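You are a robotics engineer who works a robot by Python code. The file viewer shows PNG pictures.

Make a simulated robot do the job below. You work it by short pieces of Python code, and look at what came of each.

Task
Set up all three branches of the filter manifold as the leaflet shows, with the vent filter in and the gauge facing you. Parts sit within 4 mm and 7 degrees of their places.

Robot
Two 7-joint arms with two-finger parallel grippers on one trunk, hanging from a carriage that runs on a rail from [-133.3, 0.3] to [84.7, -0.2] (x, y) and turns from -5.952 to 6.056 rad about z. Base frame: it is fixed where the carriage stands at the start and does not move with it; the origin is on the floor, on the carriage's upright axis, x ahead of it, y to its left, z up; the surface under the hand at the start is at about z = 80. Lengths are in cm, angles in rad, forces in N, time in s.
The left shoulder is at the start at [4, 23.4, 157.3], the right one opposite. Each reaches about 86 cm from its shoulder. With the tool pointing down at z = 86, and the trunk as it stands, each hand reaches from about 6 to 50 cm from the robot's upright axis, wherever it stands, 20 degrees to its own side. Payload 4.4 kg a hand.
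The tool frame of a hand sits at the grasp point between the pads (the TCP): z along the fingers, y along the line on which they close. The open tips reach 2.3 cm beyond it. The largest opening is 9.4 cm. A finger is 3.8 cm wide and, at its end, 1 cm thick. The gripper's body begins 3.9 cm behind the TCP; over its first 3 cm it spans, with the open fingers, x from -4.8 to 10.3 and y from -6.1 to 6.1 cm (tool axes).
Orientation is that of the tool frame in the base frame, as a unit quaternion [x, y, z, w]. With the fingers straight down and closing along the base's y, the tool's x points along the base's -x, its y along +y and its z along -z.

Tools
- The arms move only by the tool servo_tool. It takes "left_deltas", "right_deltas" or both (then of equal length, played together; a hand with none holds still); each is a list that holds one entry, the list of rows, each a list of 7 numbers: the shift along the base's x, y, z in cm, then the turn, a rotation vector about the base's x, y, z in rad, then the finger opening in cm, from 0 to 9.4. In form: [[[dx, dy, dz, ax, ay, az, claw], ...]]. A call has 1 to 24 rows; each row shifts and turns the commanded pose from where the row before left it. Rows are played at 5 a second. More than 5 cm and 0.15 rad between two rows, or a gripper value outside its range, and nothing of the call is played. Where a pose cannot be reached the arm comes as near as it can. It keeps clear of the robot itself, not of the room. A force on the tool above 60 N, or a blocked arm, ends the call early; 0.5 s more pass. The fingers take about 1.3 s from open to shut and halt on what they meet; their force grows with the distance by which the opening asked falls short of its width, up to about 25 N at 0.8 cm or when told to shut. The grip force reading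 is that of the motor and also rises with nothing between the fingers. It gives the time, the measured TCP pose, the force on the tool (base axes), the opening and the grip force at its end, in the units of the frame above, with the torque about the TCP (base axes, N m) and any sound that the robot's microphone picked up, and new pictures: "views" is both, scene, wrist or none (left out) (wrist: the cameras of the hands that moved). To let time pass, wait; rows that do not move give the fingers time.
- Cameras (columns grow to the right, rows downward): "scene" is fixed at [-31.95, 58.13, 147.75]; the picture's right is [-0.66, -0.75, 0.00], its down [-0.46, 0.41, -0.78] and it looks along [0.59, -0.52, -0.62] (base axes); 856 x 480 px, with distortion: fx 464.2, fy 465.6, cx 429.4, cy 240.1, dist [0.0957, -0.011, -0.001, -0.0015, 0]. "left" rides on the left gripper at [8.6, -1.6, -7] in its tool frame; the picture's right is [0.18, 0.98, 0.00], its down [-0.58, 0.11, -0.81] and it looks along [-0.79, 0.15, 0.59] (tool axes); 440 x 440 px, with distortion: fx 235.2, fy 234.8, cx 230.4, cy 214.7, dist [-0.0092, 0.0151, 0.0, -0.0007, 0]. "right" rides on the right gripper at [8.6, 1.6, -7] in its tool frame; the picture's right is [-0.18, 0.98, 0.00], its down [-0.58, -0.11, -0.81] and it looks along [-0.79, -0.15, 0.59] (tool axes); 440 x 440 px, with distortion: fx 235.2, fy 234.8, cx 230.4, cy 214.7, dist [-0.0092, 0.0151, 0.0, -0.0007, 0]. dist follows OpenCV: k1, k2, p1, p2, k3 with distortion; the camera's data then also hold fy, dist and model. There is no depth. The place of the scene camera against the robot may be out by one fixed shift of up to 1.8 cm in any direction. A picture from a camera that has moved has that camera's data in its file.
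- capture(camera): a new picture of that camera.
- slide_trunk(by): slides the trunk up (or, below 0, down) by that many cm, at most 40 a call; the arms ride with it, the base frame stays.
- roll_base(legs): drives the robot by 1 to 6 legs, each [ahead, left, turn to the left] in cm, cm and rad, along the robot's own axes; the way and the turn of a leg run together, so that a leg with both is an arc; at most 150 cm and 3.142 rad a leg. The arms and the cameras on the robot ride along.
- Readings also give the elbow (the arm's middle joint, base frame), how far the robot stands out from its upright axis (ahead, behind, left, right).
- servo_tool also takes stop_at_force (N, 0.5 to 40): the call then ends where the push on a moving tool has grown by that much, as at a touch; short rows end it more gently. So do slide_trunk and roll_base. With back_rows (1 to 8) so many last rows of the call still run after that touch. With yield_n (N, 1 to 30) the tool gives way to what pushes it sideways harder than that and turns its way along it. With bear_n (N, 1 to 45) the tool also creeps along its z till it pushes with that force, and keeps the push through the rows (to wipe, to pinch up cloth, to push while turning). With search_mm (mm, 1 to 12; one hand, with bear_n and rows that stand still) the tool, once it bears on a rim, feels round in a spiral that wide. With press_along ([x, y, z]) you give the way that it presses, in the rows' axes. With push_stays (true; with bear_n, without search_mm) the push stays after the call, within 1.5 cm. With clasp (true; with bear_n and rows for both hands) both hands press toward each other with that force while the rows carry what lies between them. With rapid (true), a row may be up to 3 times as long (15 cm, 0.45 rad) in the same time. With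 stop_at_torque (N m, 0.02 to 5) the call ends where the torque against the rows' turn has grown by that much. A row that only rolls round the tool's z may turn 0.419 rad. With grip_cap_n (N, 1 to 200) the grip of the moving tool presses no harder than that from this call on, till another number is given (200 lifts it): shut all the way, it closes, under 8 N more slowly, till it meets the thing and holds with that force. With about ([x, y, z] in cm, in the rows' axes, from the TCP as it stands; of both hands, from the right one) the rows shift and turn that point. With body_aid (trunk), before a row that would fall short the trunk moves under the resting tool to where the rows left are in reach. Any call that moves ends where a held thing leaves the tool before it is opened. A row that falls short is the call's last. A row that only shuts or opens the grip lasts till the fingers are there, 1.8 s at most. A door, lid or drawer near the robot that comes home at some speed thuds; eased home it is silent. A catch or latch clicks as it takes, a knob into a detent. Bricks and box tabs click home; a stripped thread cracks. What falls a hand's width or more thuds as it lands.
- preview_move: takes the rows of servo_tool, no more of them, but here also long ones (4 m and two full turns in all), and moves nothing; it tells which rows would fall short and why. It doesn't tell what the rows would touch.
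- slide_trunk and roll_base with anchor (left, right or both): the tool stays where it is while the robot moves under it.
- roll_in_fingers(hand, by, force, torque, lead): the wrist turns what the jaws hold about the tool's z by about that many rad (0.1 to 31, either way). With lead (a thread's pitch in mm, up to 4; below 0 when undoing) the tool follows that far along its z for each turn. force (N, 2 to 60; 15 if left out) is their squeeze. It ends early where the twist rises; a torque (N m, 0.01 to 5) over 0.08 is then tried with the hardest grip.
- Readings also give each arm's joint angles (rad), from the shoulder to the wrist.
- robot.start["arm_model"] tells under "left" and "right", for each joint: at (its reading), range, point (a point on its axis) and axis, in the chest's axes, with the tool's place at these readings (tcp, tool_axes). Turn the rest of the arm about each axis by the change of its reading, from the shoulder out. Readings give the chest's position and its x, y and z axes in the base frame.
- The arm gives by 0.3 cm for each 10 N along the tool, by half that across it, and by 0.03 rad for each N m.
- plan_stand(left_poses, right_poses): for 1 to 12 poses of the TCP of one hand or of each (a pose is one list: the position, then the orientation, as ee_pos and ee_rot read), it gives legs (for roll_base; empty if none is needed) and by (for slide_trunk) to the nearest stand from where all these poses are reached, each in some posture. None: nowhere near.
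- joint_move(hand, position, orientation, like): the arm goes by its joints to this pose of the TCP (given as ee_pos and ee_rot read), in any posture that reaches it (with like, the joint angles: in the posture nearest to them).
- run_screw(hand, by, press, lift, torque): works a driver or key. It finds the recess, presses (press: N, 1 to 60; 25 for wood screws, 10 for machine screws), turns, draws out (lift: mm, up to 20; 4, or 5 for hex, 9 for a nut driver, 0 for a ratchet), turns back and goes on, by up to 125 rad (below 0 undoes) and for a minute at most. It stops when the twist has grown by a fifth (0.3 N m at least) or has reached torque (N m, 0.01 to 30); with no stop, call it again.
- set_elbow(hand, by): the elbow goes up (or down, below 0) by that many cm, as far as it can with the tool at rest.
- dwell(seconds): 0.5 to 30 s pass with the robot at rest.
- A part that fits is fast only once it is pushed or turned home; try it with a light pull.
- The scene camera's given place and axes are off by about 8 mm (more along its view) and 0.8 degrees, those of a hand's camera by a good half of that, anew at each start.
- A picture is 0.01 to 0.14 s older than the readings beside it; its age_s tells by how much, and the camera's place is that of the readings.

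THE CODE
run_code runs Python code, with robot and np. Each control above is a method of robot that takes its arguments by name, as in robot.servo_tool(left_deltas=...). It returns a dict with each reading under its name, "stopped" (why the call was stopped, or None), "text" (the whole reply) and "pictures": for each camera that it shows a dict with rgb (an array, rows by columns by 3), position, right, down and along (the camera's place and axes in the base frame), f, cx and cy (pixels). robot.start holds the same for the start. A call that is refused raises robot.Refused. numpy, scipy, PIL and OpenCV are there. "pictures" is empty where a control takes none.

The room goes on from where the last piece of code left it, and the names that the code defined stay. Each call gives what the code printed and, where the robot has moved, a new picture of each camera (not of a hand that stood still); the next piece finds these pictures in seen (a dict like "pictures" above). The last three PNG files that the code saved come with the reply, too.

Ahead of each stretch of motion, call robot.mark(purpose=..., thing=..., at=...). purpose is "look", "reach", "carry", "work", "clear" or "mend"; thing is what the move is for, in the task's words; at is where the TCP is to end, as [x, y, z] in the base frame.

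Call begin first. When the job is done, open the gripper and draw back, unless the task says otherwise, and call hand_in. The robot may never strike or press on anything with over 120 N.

Request:
begin()

```text
The code runs in /workdir/runs/start0.
t: 0.0
left_ee_pos: [53.81, 28.48, 113.54]
left_ee_rot: [0.0, 1.0, 0.0, -0.001]
left_contact_force: [-0.4, -0.1, -0.4]
left_wrist_torque: [-0.06, -0.03, -0.02]
left_width: 9.38
left_gripper_force: 0.0
left_joint angles: [0.555, 0.536, -0.646, 1.424, 0.728, -1.623, 0.454]
left_elbow: [23.44, 40.98, 130.45]
right_ee_pos: [54.92, -14.58, 112.16]
right_ee_rot: [0.0, 1.0, 0.0, 0.0]
right_contact_force: [-0.3, -0.8, 0.1]
right_wrist_torque: [0.04, -0.04, -0.02]
right_width: 9.38
right_gripper_force: 0.2
right_joint angles: [0.616, 0.276, -0.747, 1.318, 0.59, -1.639, 0.602]
right_elbow: [27.05, -31.53, 129.07]
trunk travel left (down, up): [-71.0, 6.0]
robot x, y, heading: [0.02, -0.19, -0.003]
stands out: [60.3, 9.4, 49.3, 39.8]
chest position: [0.02, -0.03, 157.29]
chest axes: [[1.0, 0.0, 0.0], [0.0, 1.0, 0.0], [0.0, 0.0, 1.0]]
at 0 s; pictures: scene, right, left
```

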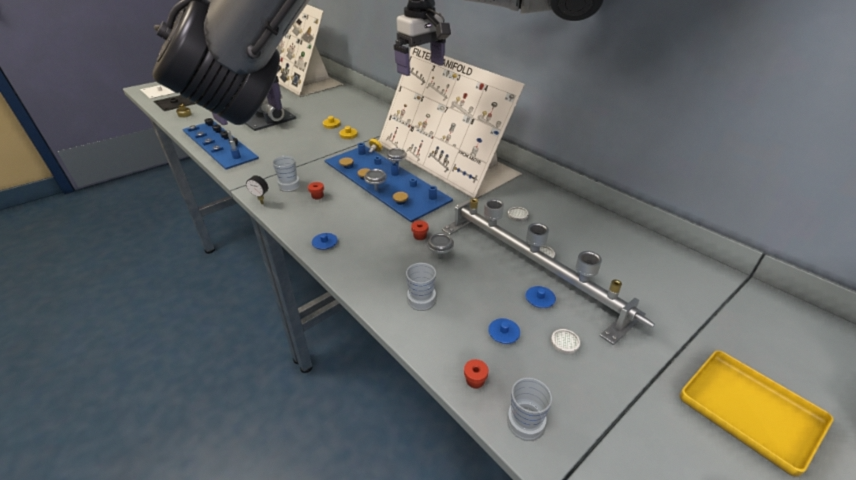

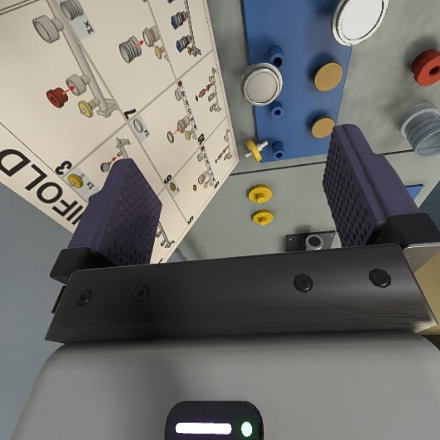

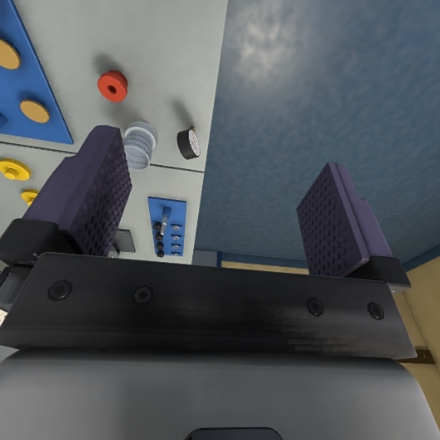

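```python
import cv2, json
from PIL import Image
S=robot.start
print(S.keys())
for k,v in S['pictures'].items():
    print(k,{a:(b if a!='rgb' else b.shape) for a,b in v.items()})
print(json.dumps(S['arm_model'],default=lambda x:np.array(x).tolist()))
def crop(img,x0,y0,x1,y1,s,name):
    c=img[y0:y1,x0:x1]
    c=cv2.resize(c,None,fx=s,fy=s,interpolation=cv2.INTER_CUBIC)
    Image.fromarray(c).save(name)
sc=S['pictures']['scene']['rgb']
crop(sc,360,30,540,210,6,'a.png')
crop(sc,230,120,480,300,5,'b.png')
crop(sc,390,180,690,450,4,'c.png')
```

```text
dict_keys(['stopped', 'text', 't', 'left_ee_pos', 'left_ee_rot', 'left_contact_force', 'left_wrist_torque', 'left_width', 'left_gripper_force', 'left_joint angles', 'left_elbow', 'right_ee_pos', 'right_ee_rot', 'right_contact_force', 'right_wrist_torque', 'right_width', 'right_gripper_force', 'right_joint angles', 'right_elbow', 'trunk travel left (down, up)', 'robot x, y, heading', 'stands out', 'chest position', 'chest axes', 'pictures', 'arm_model'])
scene {'position': array([-31.95,  58.13, 147.75]), 'right': array([-0.663 , -0.7487,  0.    ]), 'down': array([-0.4639,  0.4108, -0.7848]), 'along': array([ 0.5876, -0.5203, -0.6197]), 'f': 464.2, 'cx': 429.4, 'cy': 240.1, 'fy': 465.6, 'dist': array([ 0.0957, -0.011 , -0.001 , -0.0015,  0.    ]), 'model': 'radial', 'age_s': 0.043, 'rgb': (480, 856, 3)}
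right {'position': array([ 46.28, -12.92, 118.98]), 'right': array([ 1.848e-01,  9.828e-01, -6.000e-04]), 'down': array([ 0.5815, -0.1089,  0.8061]), 'along': array([ 0.7922, -0.1494, -0.5917]), 'f': 235.2, 'cx': 230.4, 'cy': 214.7, 'fy': 234.8, 'dist': array([-0.0092,  0.0151,  0.    , -0.0007,  0.    ]), 'model': 'radial', 'age_s': 0.045, 'rgb': (440, 440, 3)}
left {'position': array([ 45.28,  26.95, 120.59]), 'right': array([-0.1844,  0.9829,  0.0011]), 'down': array([0.5807, 0.108 , 0.8069]), 'along': array([ 0.793 ,  0.1494, -0.5906]), 'f': 235.2, 'cx': 230.4, 'cy': 214.7, 'fy': 234.8, 'dist': array([-0.0092,  0.0151,  0.    , -0.0007,  0.    ]), 'model': 'radial', 'age_s': 0.04, 'rgb': (440, 440, 3)}
{"left": {"at": [0.55589, 0.53634, -0.64612, 1.42454, 0.7278, -1.62281, 0.45361], "range": [[-1.15192, 2.96706], [-0.40143, 2.56563], [-2.56563, 2.56563], [0.03491, 2.51327], [-2.86234, 2.86234], [-2.00713, 2.00713], [-3.00197, 3.00197]], "point": [[4.0, 16.14, 0.0], [4.0, 23.43, 0.0], [9.1, 29.18, -8.2], [23.61, 40.96, -26.84], [33.98, 38.22, -28.64], [53.85, 28.53, -27.49], [53.85, 28.53, -32.99]], "axis": [[0.0, -1.0, 0.0], [0.8495, 0.0, 0.5276], [-0.4535, -0.511, 0.7302], [-0.2961, -0.6863, -0.6643], [-0.8978, 0.4374, -0.0518], [-0.438, -0.899, 0.0], [0.0002, -0.0001, 1.0]], "slides": [false, false, false, false, false, false, false], "tcp": [53.85, 28.53, -43.69], "tool_axes": [[-1.0, -0.0002, 0.0002], [-0.0002, 1.0, 0.0001], [-0.0002, 0.0001, -1.0]]}, "right": {"at": [0.61593, 0.27541, -0.74683, 1.31825, 0.58957, -1.63921, 0.60214], "range": [[-1.15192, 2.96706], [-0.40143, 2.56563], [-2.56563, 2.56563], [0.03491, 2.51327], [-2.86234, 2.86234], [-2.00713, 2.00713], [-3.00197, 3.00197]], "point": [[4.0, -16.14, 0.0], [4.0, -23.44, 0.0], [10.25, -26.49, -8.82], [27.03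, -31.57, -28.56], [36.72, -27.02, -30.44], [54.92, -14.52, -28.93], [54.92, -14.52, -34.43]], "axis": [[0.0, -1.0, 0.0], [-0.8163, 0.0, -0.5777], [0.5559, -0.2719, -0.7855], [0.4392, -0.7062, 0.5553], [0.8222, 0.565, 0.0682], [0.5663, -0.8242, 0.0007], [0.0003, -0.0006, -1.0]], "slides": [false, false, false, false, false, false, false], "tcp": [54.93, -14.52, -45.13], "tool_axes": [[-1.0, 0.0001, -0.0003], [0.0001, 1.0, -0.0006], [0.0003, -0.0006, -1.0]]}}
at 0 s; pictures: a.png, b.png, c.png
```

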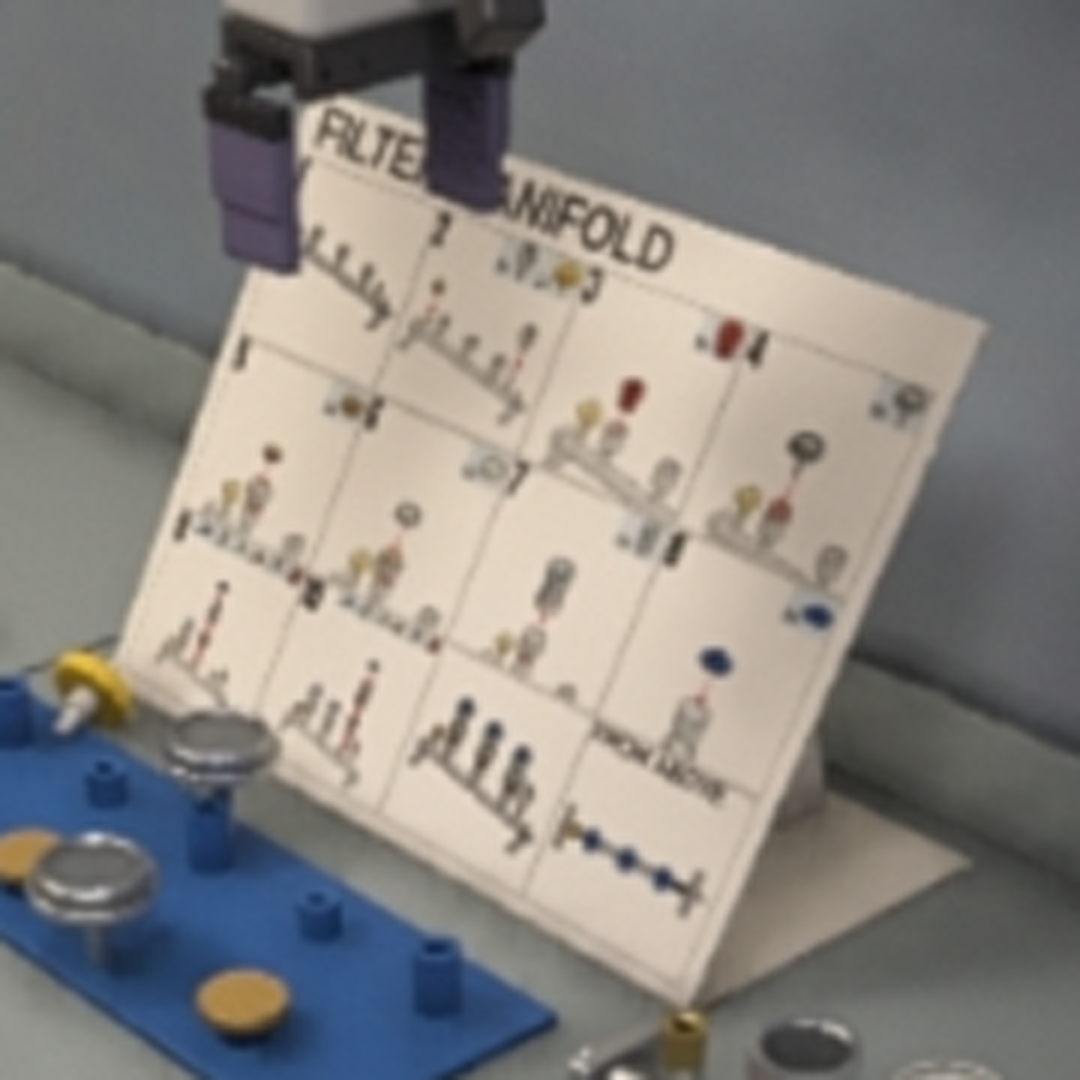

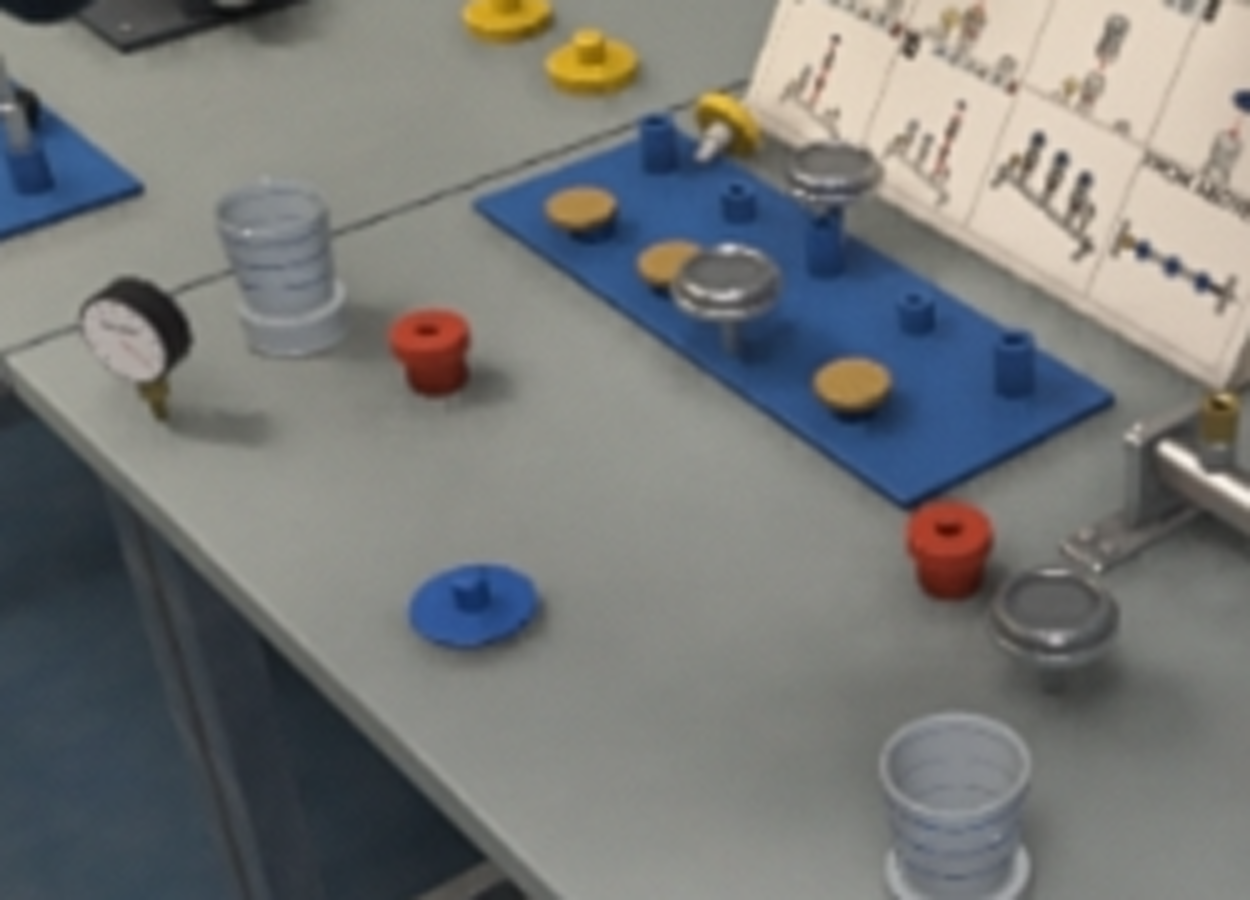

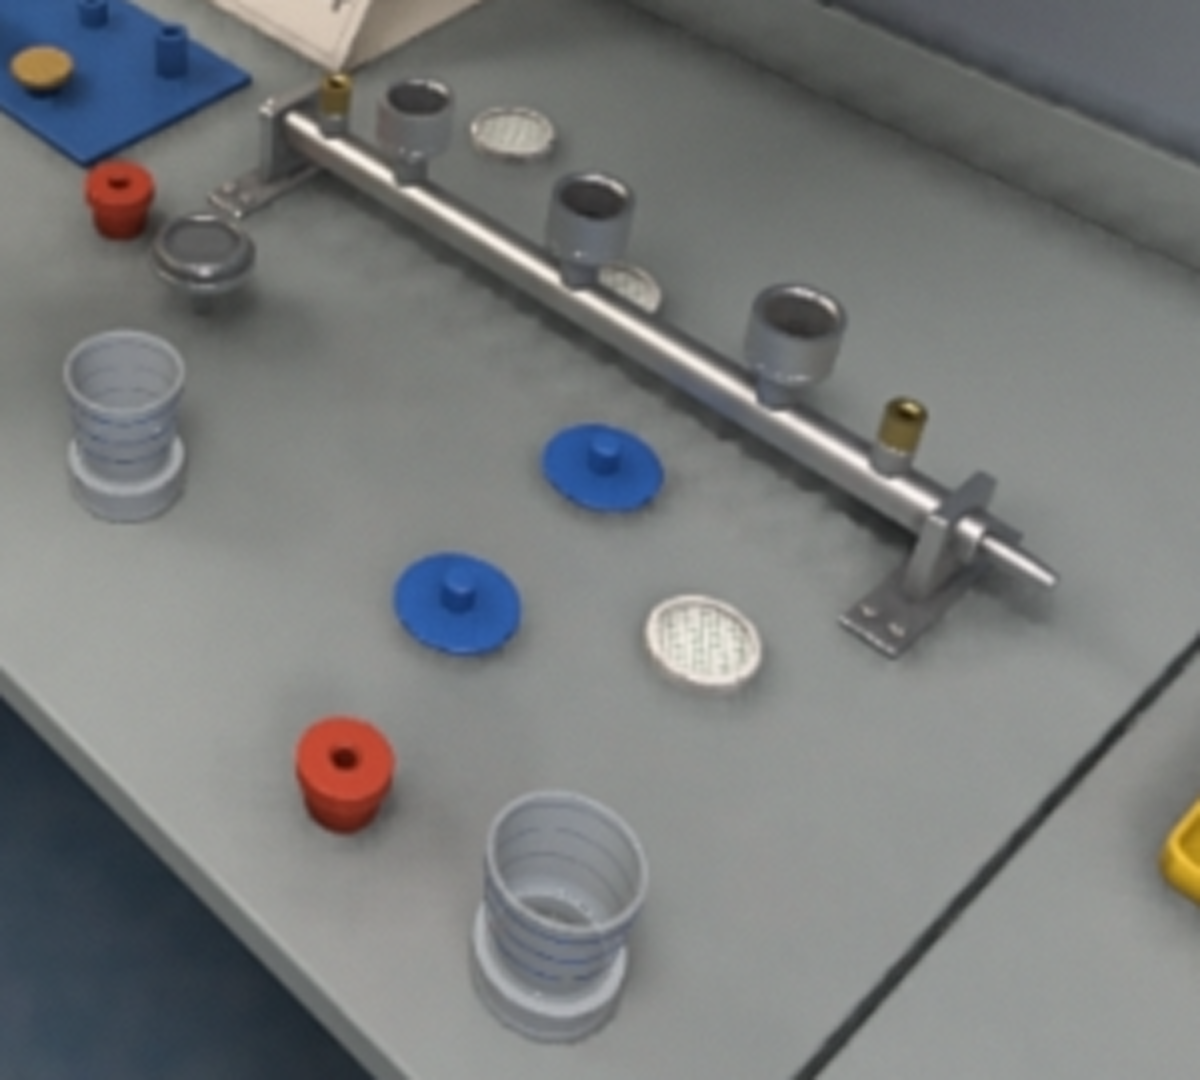

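```python
def cap(cam,n=1):
    ims=[]
    for i in range(n):
        r=robot.capture(camera=cam)
        p=r['pictures'][cam]; ims.append(p['rgb'].astype(np.float32))
    p=dict(p); p['rgb']=np.clip(np.mean(ims,0),0,255).round().astype(np.uint8); p['f32']=np.mean(ims,0)
    return p
P0={c:cap(c,6) for c in ['scene','right','left']}
crop(P0['right']['rgb'],0,0,440,280,3,'a.png')
crop(P0['left']['rgb'],0,0,260,280,4,'b.png')
crop(P0['scene']['rgb'],0,0,856,480,2,'c.png')
print(robot.capture(camera='scene')['text'])
```

```text
taken
at 0 s; pictures: a.png, b.png, c.png
```

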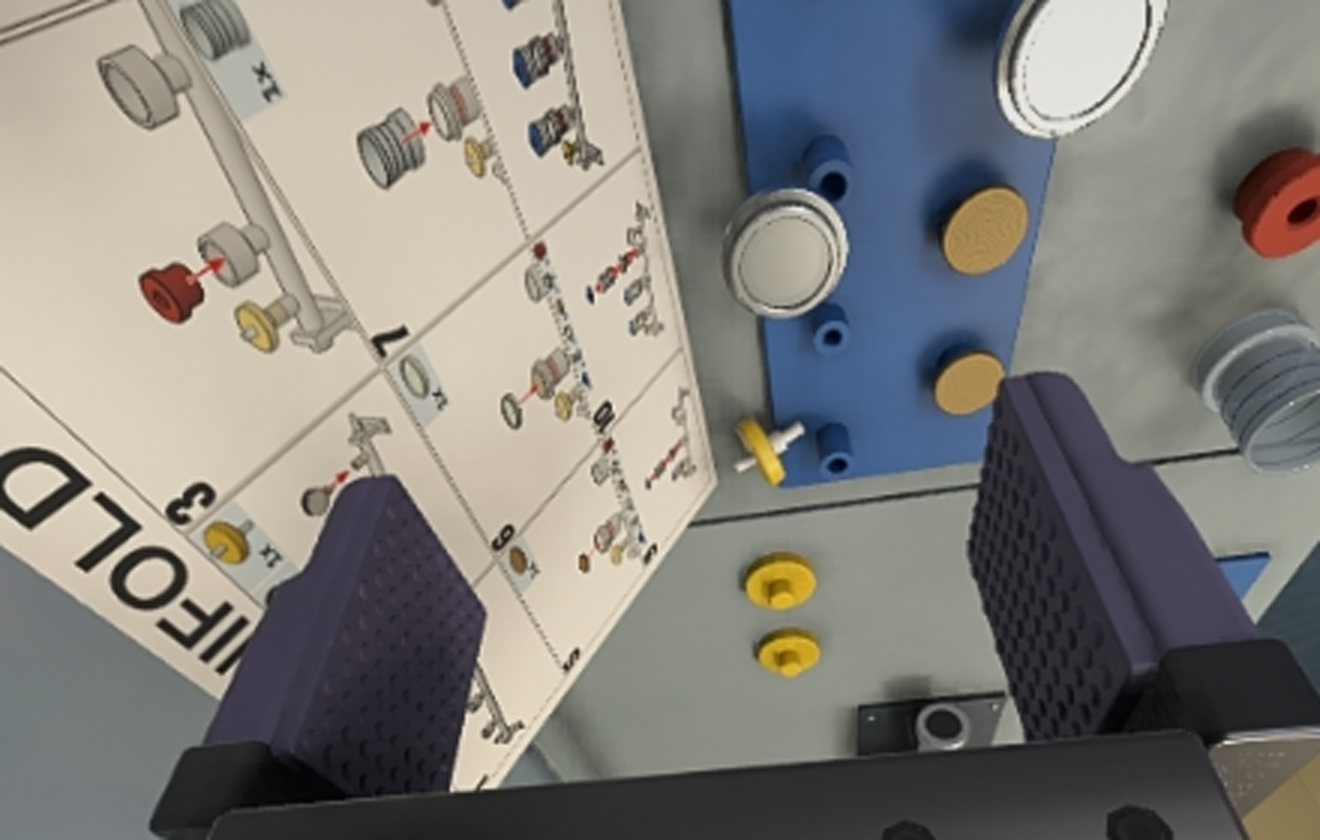

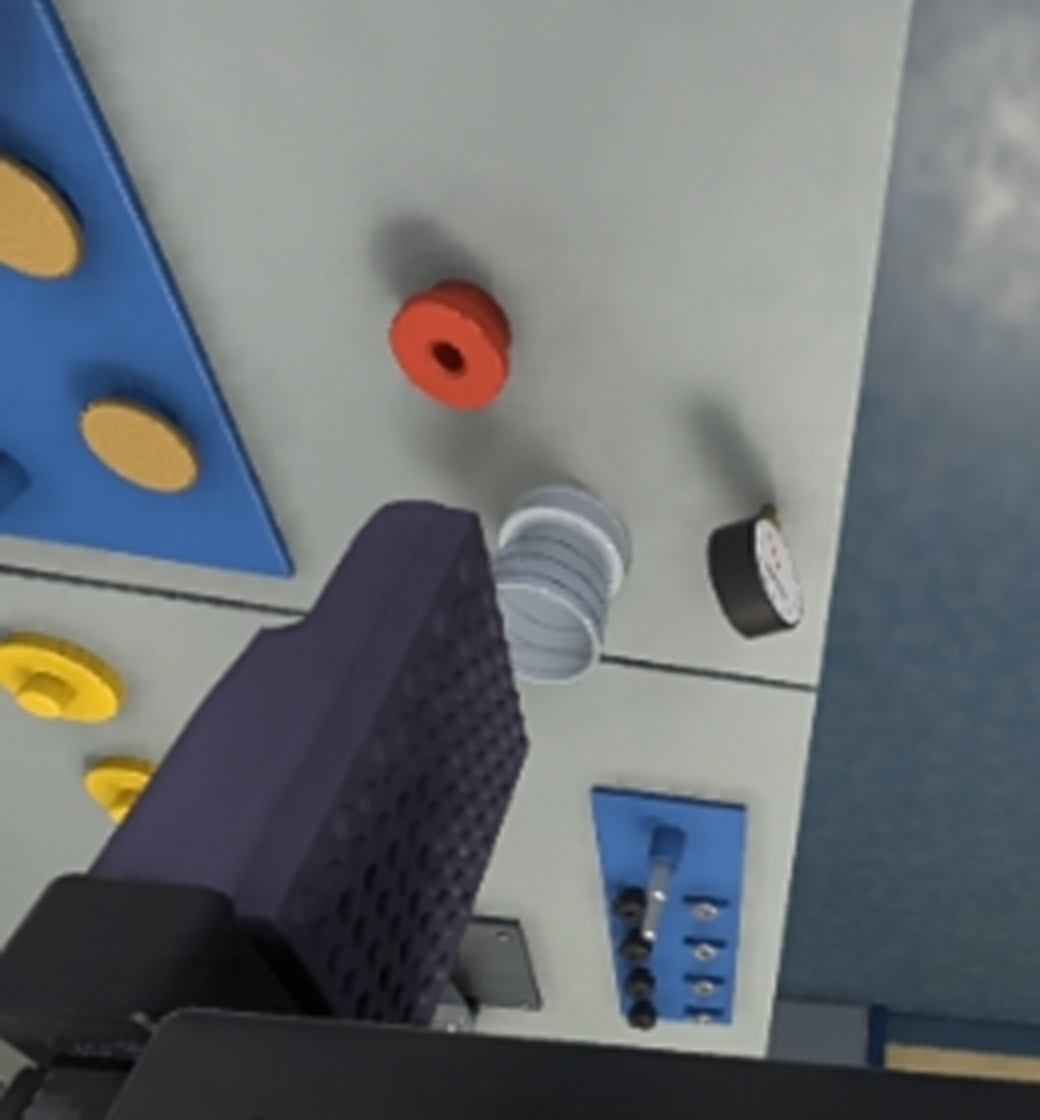

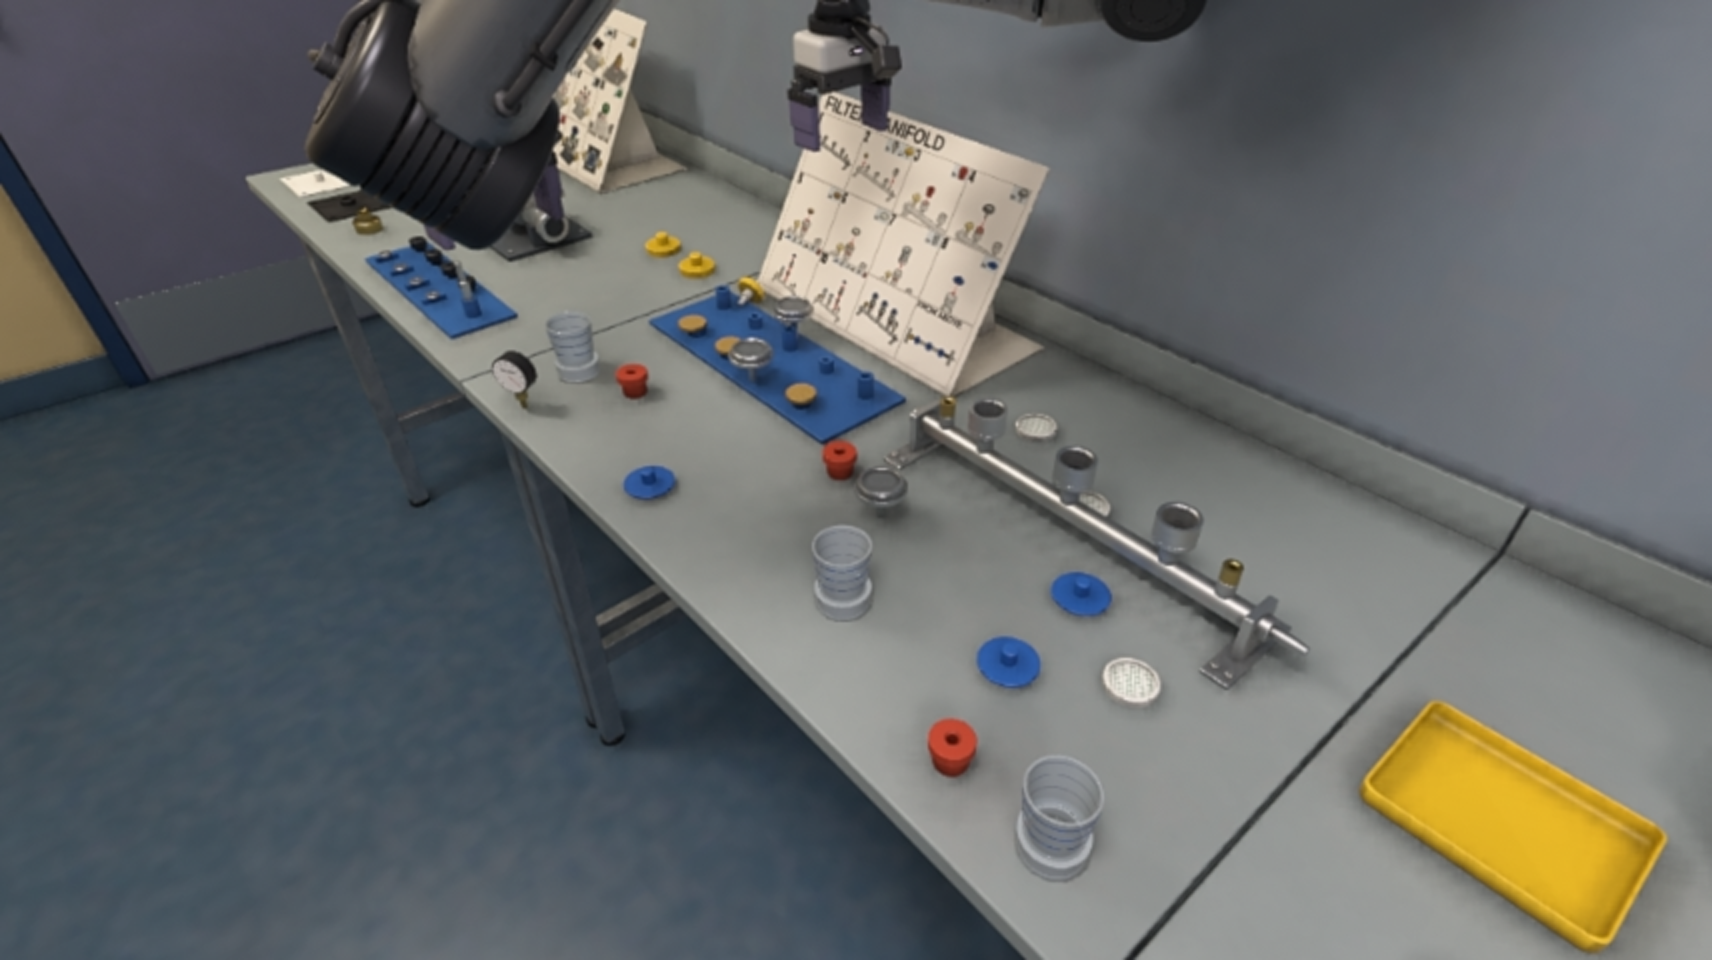

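```python
from scipy.spatial.transform import Rotation as Rot
from scipy.optimize import least_squares
np.set_printoptions(precision=2,suppress=True,linewidth=160)
def Kd(p): return np.array([[p['f'],0,p['cx']],[0,p['fy'],p['cy']],[0,0,1.]]),np.array(p['dist'],float)
def Rc(p):
    M=np.array([p['right'],p['down'],p['along']],float).T
    U,_,Vt=np.linalg.svd(M); return U@Vt
def ray(p,uv):
    K,d=Kd(p); uv=np.array(uv,float).reshape(-1,1,2)
    n=cv2.undistortPointsIter(uv,K,d,None,None,(3,50,1e-9)).reshape(-1,2)
    v=np.c_[n,np.ones(len(n))]@Rc(p).T
    v/=np.linalg.norm(v,axis=1)[:,None]
    return v[0] if len(v)==1 else v
def proj(p,X):
    K,d=Kd(p); X=np.array(X,float).reshape(-1,3)
    Xc=(X-np.array(p['position']))@Rc(p)
    uv,_=cv2.projectPoints(Xc,np.zeros(3),np.zeros(3),K,d)
    uv=uv.reshape(-1,2)
    return uv[0] if len(uv)==1 else uv
def onz(p,uv,z):
    v=ray(p,uv); o=np.array(p['position'])
    if v.ndim==1: return o+v*(z-o[2])/v[2]
    return o+v*((z-o[2])/v[:,2])[:,None]
def tri(obs):
    A=np.zeros((3,3));b=np.zeros(3)
    for p,uv in obs:
        v=ray(p,uv);M=np.eye(3)-np.outer(v,v);A+=M;b+=M@np.array(p['position'])
    X=np.linalg.solve(A,b)
    return X,[np.round(proj(p,X)-np.array(uv),1) for p,uv in obs]
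s,r,l=P0['scene'],P0['right'],P0['left']
def c2(x,y,s_,x0=0,y0=0): return ((x+.5)/s_-.5+x0,(y+.5)/s_-.5+y0)
print('stopper',tri([(s,c2(428,330,5,230,120)),(r,c2(1304,209,3)),(l,c2(448,356,4))]))
print('stopper rl',tri([(r,c2(1304,209,3)),(l,c2(448,356,4))]))
print('frit far',tri([(s,c2(580,208,5,230,120)),(r,c2(969,382,3)),(l,c2(139,446,4))]))
print('frit far rl',tri([(r,c2(969,382,3)),(l,c2(139,446,4))]))
print('frit mid',tri([(s,c2(672,264,5,230,120)),(r,c2(985,231,3)),(l,c2(22,218,4))]))
print('base far',tri([(s,c2(834,163,5,230,120)),(r,c2(785,257,3))]))
print('base mid',tri([(s,c2(727,275,5,230,120)),(r,c2(1082,52,3))]))
print('vent tip',tri([(s,c2(702,158,5,230,120)),(r,c2(801,429,3))]))
print('gauge face',tri([(s,c2(120,338,5,230,120)),(l,c2(778,571,4))]))
print('board corner',tri([(s,c2(474,205,5,230,120)),(l,c2(291,574,4))]))
print('table seam corner',tri([(s,c2(3,358,5,230,120)),(l,c2(818,688,4))]))
print('leaflet corner',tri([(s,c2(748,105,5,230,120)),(r,c2(717,483,3))]))
for n,uv,z in [('stop2',c2(950,528,5,230,120),83.3),('stop3',c2(345,758,4,390,180),83.3),('base3',c2(1054,606,5,230,120),85),('lid1',c2(473,606,5,230,120),80.5),('lid2',c2(602,468,4,390,180),80.5),('lid3',c2(457,604,4,390,180),80.5),
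  ('mem1',c2(512,133,4,390,180),80.7),('mem2',c2(620,292,4,390,180),80.7),('mem3',c2(703,641,4,390,180),80.7),('fun1',c2(272,213,5,230,120),88),('fun2',c2(125,372,4,390,180),88),('fun3',c2(566,861,4,390,180),88),
  ('cup1',c2(416,97,4,390,180),90),('cup2',c2(593,194,4,390,180),90),('cup3',c2(798,313,4,390,180),90),('port1',c2(337,81,4,390,180),88.5),('port2',c2(906,409,4,390,180),88.5),('footR',c2(890,655,4,390,180),80),('footL',c2(235,218,4,390,180),80),
  ('leafletcornerR',c2(690,1005,6,360,30),80),('wall',(765,262),80),('edge',(520,478),80),('gaugefoot',c2(163,418,5,230,120),80)]:
    print(n,onz(s,uv,z))
```

```text
stopper (array([65.69, 11.89, 83.62]), [array([-2.2,  0.4]), array([-0.7,  0.8]), array([-3.7, -2.7])])
stopper rl (array([66.  , 12.24, 83.26]), [array([-0.3,  1.5]), array([-0.1, -1.3])])
frit far (array([72.48, -1.83, 82.94]), [array([-2. ,  0.4]), array([-0.8,  0.6]), array([-3.7, -2.2])])
frit far rl (array([72.81, -1.59, 82.63]), [array([0., 1.]), array([-0.1, -1. ])])
frit mid (array([64.26, -2.08, 82.67]), [array([-2.7,  0.9]), array([-1.3,  0.5]), array([-7. , -3.5])])
base far (array([ 61.3 , -11.87,  86.99]), [array([-1.1, -0.4]), array([-1.7, -1.9])])
base mid (array([56.4 , -0.82, 86.43]), [array([-1.4, -0.7]), array([-2.1, -3.3])])
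vent tip (array([ 73.77, -11.54,  82.58]), [array([-1. , -0.6]), array([-1.1, -1.5])])
gauge face (array([71.43, 25.1 , 85.99]), [array([-2.1, -0.3]), array([-2.1, -1.9])])
board corner (array([81.12,  0.08, 80.07]), [array([-1.5,  0.9]), array([-3. , -0.3])])
table seam corner (array([83.1 , 27.54, 80.43]), [array([-2.6, -0.9]), array([-1.9, -2.2])])
leaflet corner (array([ 76.7 , -17.21,  83.02]), [array([-0.8, -0.5]), array([-1. , -1.2])])
stop2 [34.87  2.02 83.3 ]
stop3 [-1.57 20.98 83.3 ]
base3 [25.78  3.81 85.  ]
lid1 [47.79 20.11 80.5 ]
lid2 [ 3.28 -2.89 80.5 ]
lid3 [ 2.21  9.29 80.5 ]
mem1 [ 25.17 -22.02  80.7 ]
mem2 [ 11.1  -14.52  80.7 ]
mem3 [-6.62  2.67 80.7 ]
fun1 [73.99 14.64 88.  ]
fun2 [18.31 15.8  88.  ]
fun3 [-12.08  20.84  88.  ]
cup1 [23.04 -9.63 90.  ]
cup2 [10.92 -9.77 90.  ]
cup3 [-1.36 -9.44 90.  ]
port1 [28.61 -9.21 88.5 ]
port2 [-7.59 -9.01 88.5 ]
footR [-12.3   -3.59  80.  ]
footL [31.   -3.68 80.  ]
leafletcornerR [ 38.11 -19.98  80.  ]
wall [-21.01 -47.47  80.  ]
edge [-16.57  27.43  80.  ]
gaugefoot [72.29 23.37 80.  ]
at 0 s; pictures: none, as the robot has not moved
```

```python
crop(s['rgb'],370,35,530,205,6,'a.png')
pairs=[((436,228),(190,503)),]
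# grid features: numbers 3, 7, 6, 10, 5 ; red stopper in panel 3 ; funnel in panel 7
F=[('n3',c2(595,285,6,360,30),c2(191,503,3)),('n7',c2(517,478,6,360,30),c2(392,338,3)),('n6',c2(374,414,6,360,30),c2(503,538,3)),('n10',c2(313,595,6,360,30),c2(603,414,3)),
('n5',c2(241,353,6,360,30),c2(571,660,3)),('red',c2(632,393,6,360,30),c2(172,293,3)),('fun',c2(556,583,6,360,30),c2(391,147,3)),('ventic',c2(568,273,6,360,30),c2(227,543,3)),('mem',c2(408,515,6,360,30),c2(511,411,3))]
XX=[]
for n,a,b in F:
    X,e=tri([(s,a),(r,b)]);XX.append(X);print(n,X,e)
XX=np.array(XX);cen=XX.mean(0);nrm=np.linalg.svd(XX-cen)[2][2];nrm*=np.sign(nrm[1]);print(cen,nrm)
def onplane(p,uv,c,n):
    v=ray(p,uv);o=np.array(p['position']);return o+v*((c-o)@n)/(v@n)
for uv in [c2(988,325,6,360,30),c2(690,1005,6,360,30),c2(115,665,6,360,30),c2(315,88,6,360,30)]: print(onplane(s,uv,cen,nrm))
LF_c,LF_n=cen,nrm
def rect(p,c,ex,ey,w,h,ppc,img=None):
    u,v=np.meshgrid(np.arange(int(w*ppc))/ppc-w/2,np.arange(int(h*ppc))/ppc-h/2)
    X=c+u[...,None]*ex+v[...,None]*ey
    uv=proj(p,X.reshape(-1,3)).reshape(u.shape+(2,)).astype(np.float32)
    bad=((X-p['position'])@Rc(p)[:,2])<0.3*np.linalg.norm(X-p['position'],axis=-1)
    uv[bad]=-10
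    return cv2.remap(p['rgb'] if img is None else img,uv[...,0],uv[...,1],cv2.INTER_CUBIC)
ex=np.cross([0,0,1],nrm);ex/=np.linalg.norm(ex);ey=np.cross(ex,nrm);ey*=-np.sign(ey[2]);print(ex,ey)
LF_ex,LF_ey=ex,ey
Image.fromarray(rect(s,cen+4*ex,ex,ey,48,38,30)).save('a.png')
Image.fromarray(rect(r,cen+4*ex,ex,ey,48,38,30)).save('b.png')
crop(r['rgb'],225,120,295,180,14,'c.png')
```

```text
n3 [ 57.13 -30.44 103.72] [array([-2.3,  1.2]), array([-9.8, -0. ])]
n7 [ 56.85 -25.71  96.59] [array([-2.1,  0.2]), array([-6. , -2.5])]
n6 [ 65.9  -25.23  97.15] [array([-1.3, -0.4]), array([-2.5, -1.8])]
n10 [ 66.   -21.36  89.3 ] [array([-1.1, -0.4]), array([-1.9, -1.6])]
n5 [ 75.05 -24.94  97.46] [array([-0.3, -0.3]), array([-0.4, -0.6])]
red [ 52.81 -28.72 100.62] [array([-2.3,  1.1]), array([-10.5,  -1.6])]
fun [ 52.58 -24.2   93.46] [array([-2.2,  0.3]), array([-6.9, -3.4])]
ventic [ 58.47 -30.1  104.05] [array([-2.2,  0.9]), array([-8.3, -0.3])]
mem [ 62.08 -23.9   93.81] [array([-1.5, -0.3]), array([-3.2, -2. ])]
[ 60.76 -26.07  97.35] [-0.07  0.86  0.5 ]
[ 37.   -33.51 106.89]
[ 36.78 -18.5   81.28]
[ 75.8  -16.71  83.4 ]
[ 76.23 -31.11 108.  ]
[-1.   -0.08  0.  ] [-0.04  0.5  -0.86]
at 0 s; pictures: a.png, b.png, c.png
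```

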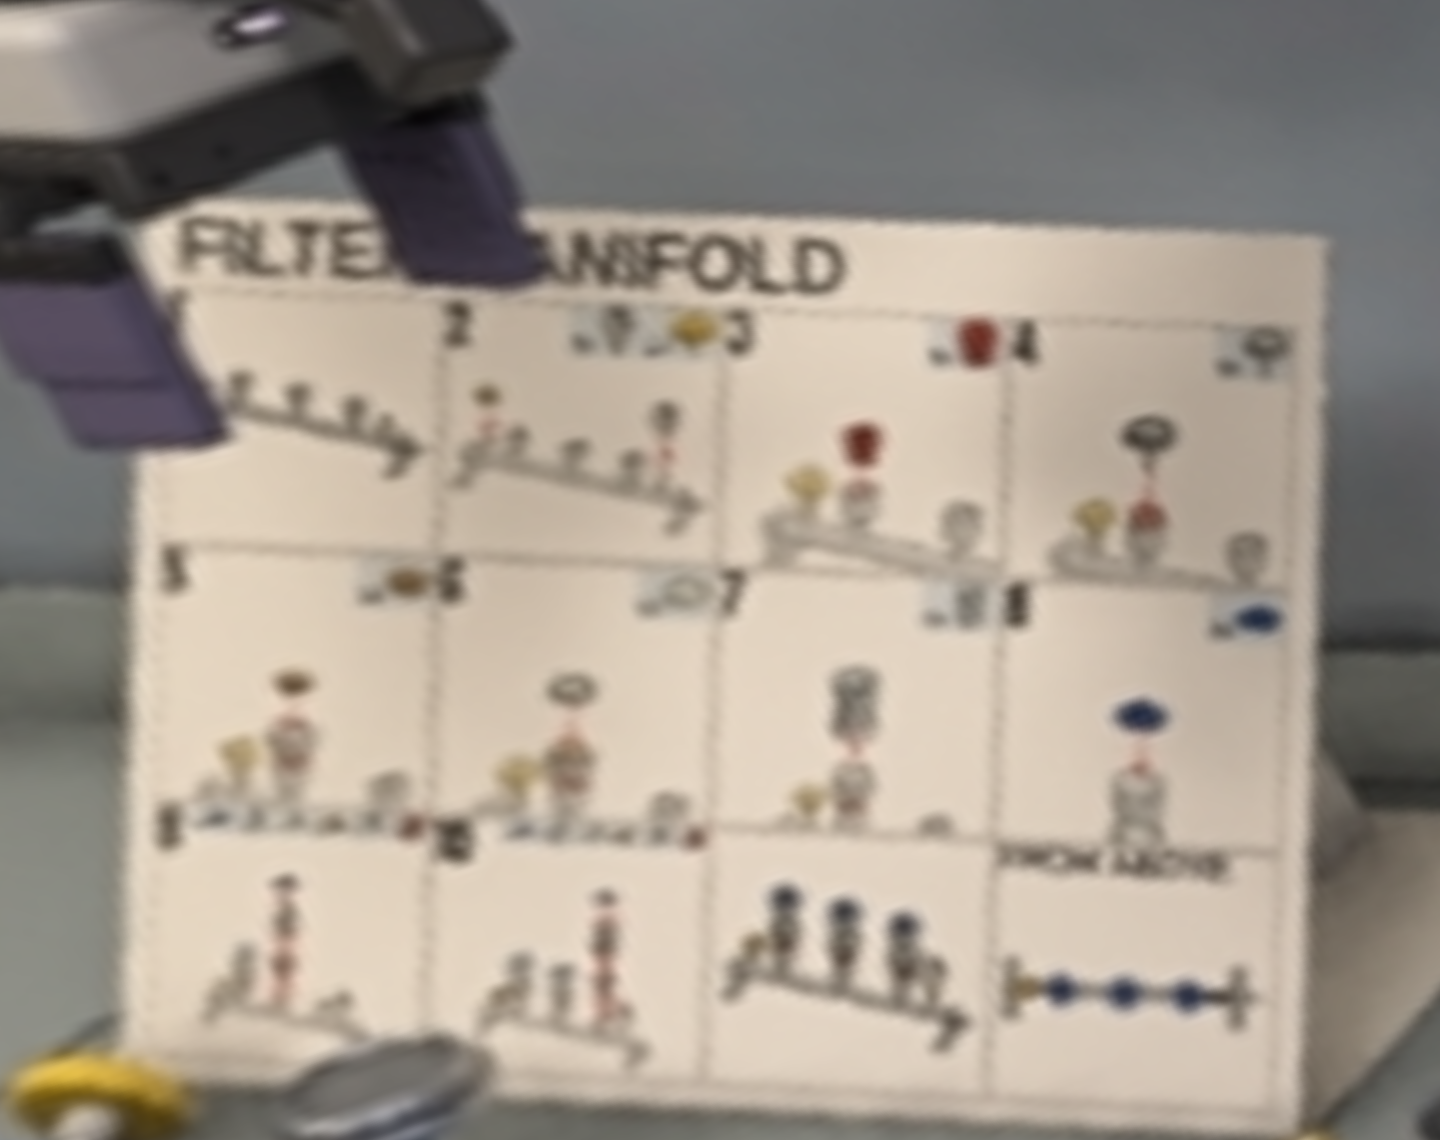

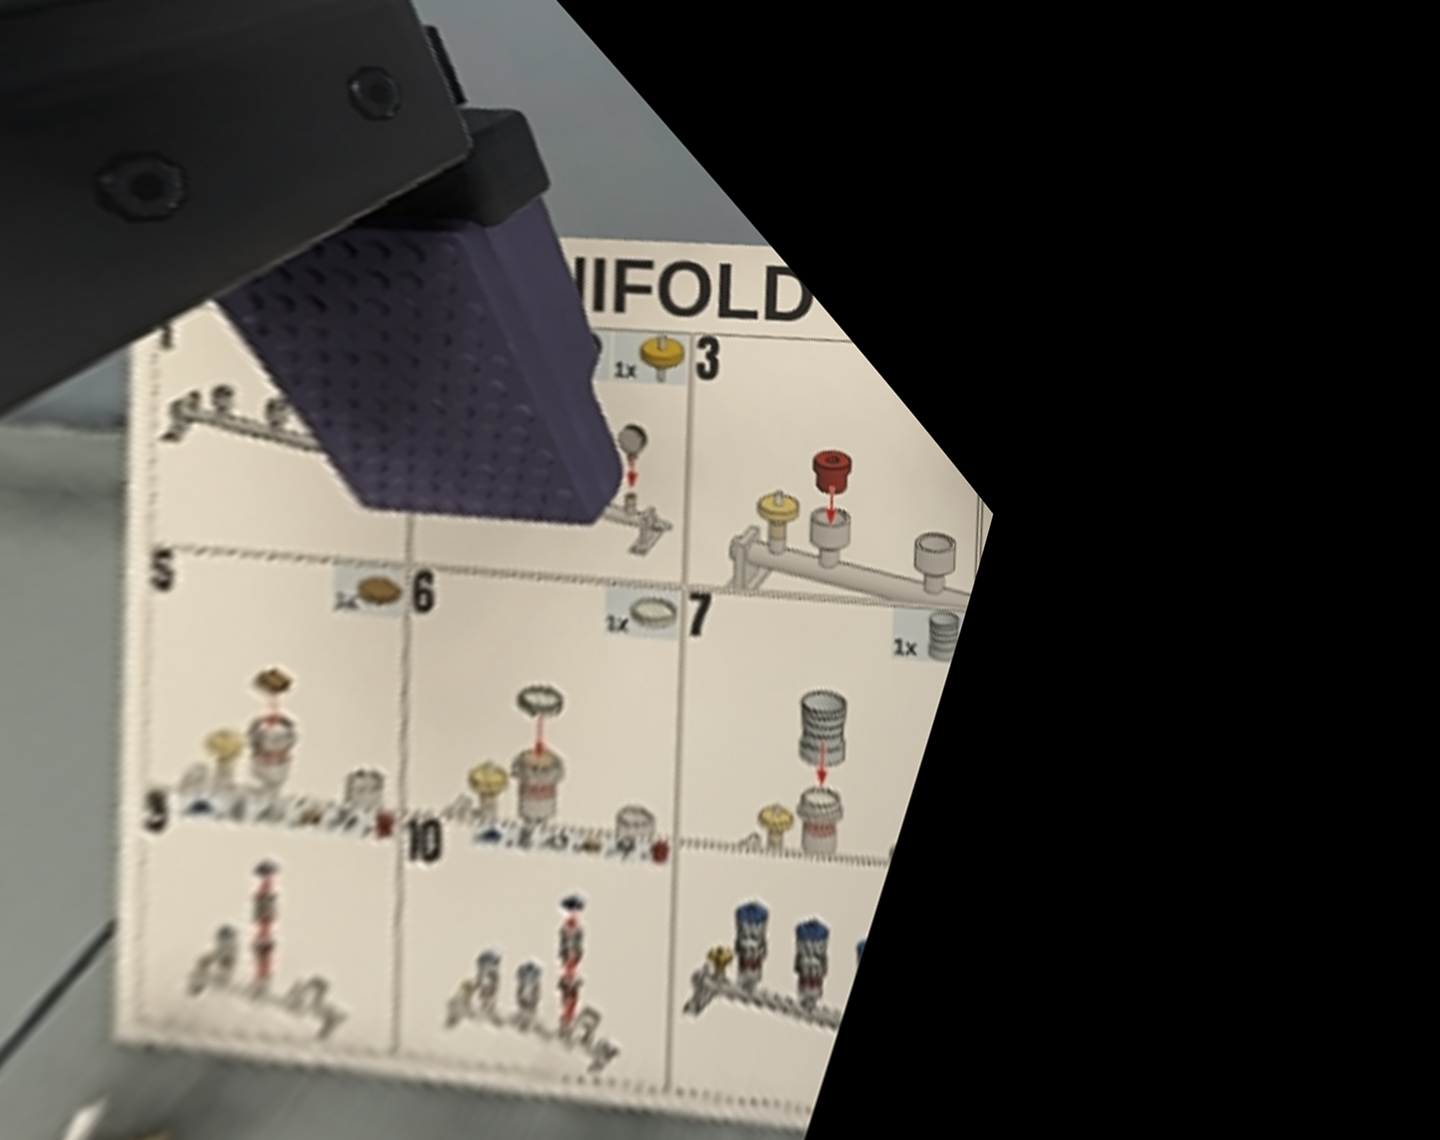

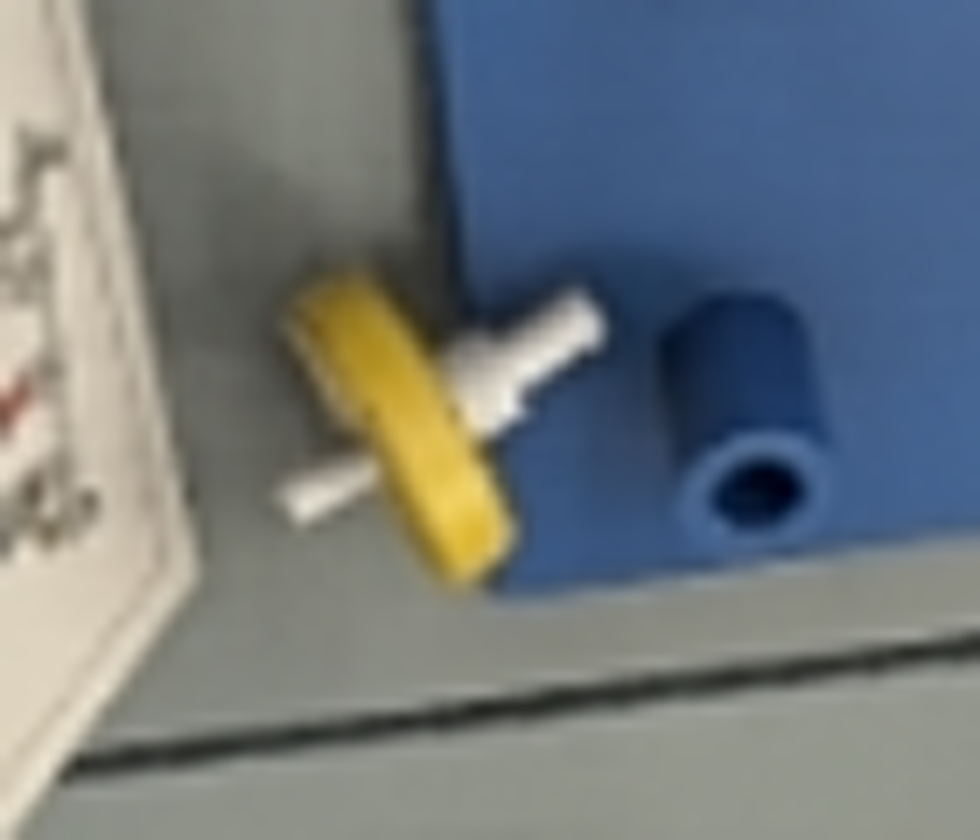

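```python
for c in ['left','right']:
    print(c,P0[c]['position'],S['pictures'][c]['position'])
rr=robot.capture(camera='right');print({k:v for k,v in rr.items() if k!='pictures'})
PT={
'stop1':{'s':c2(428,330,5,230,120),'r':c2(1304,209,3),'l':c2(448,356,4)},
'fritA':{'s':c2(580,208,5,230,120),'r':c2(969,382,3),'l':c2(139,446,4)},
'fritB':{'s':c2(672,264,5,230,120),'r':c2(985,231,3)},
'baseA':{'s':c2(834,163,5,230,120),'r':c2(785,257,3)},
'baseB':{'s':c2(727,275,5,230,120),'r':c2(1082,52,3)},
'venttip':{'s':c2(702,158,5,230,120),'r':c2(590,308,14,225,120)},
'gface':{'s':c2(120,338,5,230,120),'l':c2(778,571,4)},
'bcorner':{'s':c2(474,205,5,230,120),'l':c2(291,574,4)},
'seam':{'s':c2(3,358,5,230,120),'l':c2(818,688,4)},
'lcorner':{'s':c2(748,105,5,230,120),'r':c2(717,483,3)},
'post1':{'s':c2(657,121,5,230,120),'r':c2(757,491,14,225,120)},
'post2':{'s':c2(738,189,5,230,120),'r':c2(832,336,3)},
'y1':{'s':c2(589,38,5,230,120),'r':c2(781,600,3),'l':c2(37,702,4)},
}
for n,a,b in F: PT[n]={'s':a,'r':b}
def corr(p,x):
    q=dict(p);R=Rc(p)@Rot.from_rotvec(x[3:6]).as_matrix()
    q['position']=np.array(p['position'])+Rc(p)@x[:3];q['right'],q['down'],q['along']=R.T
    return q
names=list(PT)
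X0=np.array([tri([({'s':s,'r':r,'l':l}[k],uv) for k,uv in PT[n].items()])[0] for n in names])
def res(x):
    C={'s':corr(s,x[:6]),'r':corr(r,x[6:12]),'l':corr(l,x[12:18])};X=x[18:].reshape(-1,3);o=[]
    for n,Xi in zip(names,X):
        for k,uv in PT[n].items(): o+=list((proj(C[k],Xi)-uv)/0.6)
    o+=list(x[:3]/1.0)+list(x[3:6]/0.009)+list(x[6:9]/0.28)+list(x[9:12]/0.005)+list(x[12:15]/0.28)+list(x[15:18]/0.005)
    o+=[(X[names.index('seam')][2]-80)/0.3,(X[names.index('bcorner')][2]-80.4)/0.3,(X[names.index('fritA')][2]-X[names.index('fritB')][2])/0.05]
    return np.array(o)
sol=least_squares(res,np.r_[np.zeros(18),X0.ravel()],loss='soft_l1')
print(sol.x[:18].reshape(3,6)*[1,1,1,57.3,57.3,57.3],sol.cost)
XP=dict(zip(names,sol.x[18:].reshape(-1,3)))
for n in names: print(n,XP[n])
s1,r1,l1=corr(s,sol.x[:6]),corr(r,sol.x[6:12]),corr(l,sol.x[12:18])
XX=np.array([XP[f[0]] for f in F]);cen=XX.mean(0);nrm=np.linalg.svd(XX-cen)[2][2];nrm*=np.sign(nrm[1]);print(cen,nrm)
for uv in [c2(988,325,6,360,30),c2(690,1005,6,360,30),c2(115,665,6,360,30),c2(315,88,6,360,30)]: print(onplane(s1,uv,cen,nrm))
Image.fromarray(rect(s1,np.array([30,-10,80.]),np.array([-1.,0,0]),np.array([0,1.,0]),120,84,12)).save('a.png')
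crop(s['rgb'],385,0,460,85,12,'b.png')
```

```text
left [ 45.28  26.95 120.59] [ 45.28  26.95 120.59]
right [ 46.28 -12.92 118.98] [ 46.28 -12.92 118.98]
{'stopped': None, 'text': 'taken', 'taken': ''}
[[-0.64 -0.1   0.25 -0.3  -0.27  0.38]
 [-0.06  0.15 -0.09 -0.05 -0.01  0.13]
 [ 0.05 -0.15  0.06  0.1   0.07 -0.14]] 4.180298886246406
stop1 [66.02 12.32 83.28]
fritA [72.95 -1.55 82.48]
fritB [64.48 -1.81 82.48]
baseA [ 62.23 -11.65  85.92]
baseB [57.08 -0.21 85.69]
venttip [ 75.02 -11.33  81.35]
gface [71.77 25.56 85.67]
bcorner [80.58  1.08 80.44]
seam [83.72 28.04 79.94]
lcorner [ 78.52 -17.34  81.51]
post1 [76.48 -9.42 83.85]
post2 [68.49 -9.33 82.63]
y1 [ 90.53 -14.03  82.63]
n3 [ 57.95 -30.7  102.96]
n7 [ 57.81 -26.    95.52]
n6 [ 68.01 -26.15  95.44]
n10 [ 67.44 -21.65  87.87]
n5 [ 78.16 -26.21  95.48]
red [ 53.36 -28.74  99.97]
fun [ 53.23 -24.19  92.59]
ventic [ 59.54 -30.66 103.12]
mem [ 63.44 -24.33  92.44]
[ 62.11 -26.51  96.15] [0.01 0.86 0.52]
[ 37.28 -32.36 106.27]
[ 37.02 -17.1   81.02]
[ 79.12 -17.66  81.2 ]
[ 79.67 -32.78 106.2 ]
at 0 s; pictures: a.png, b.png
```

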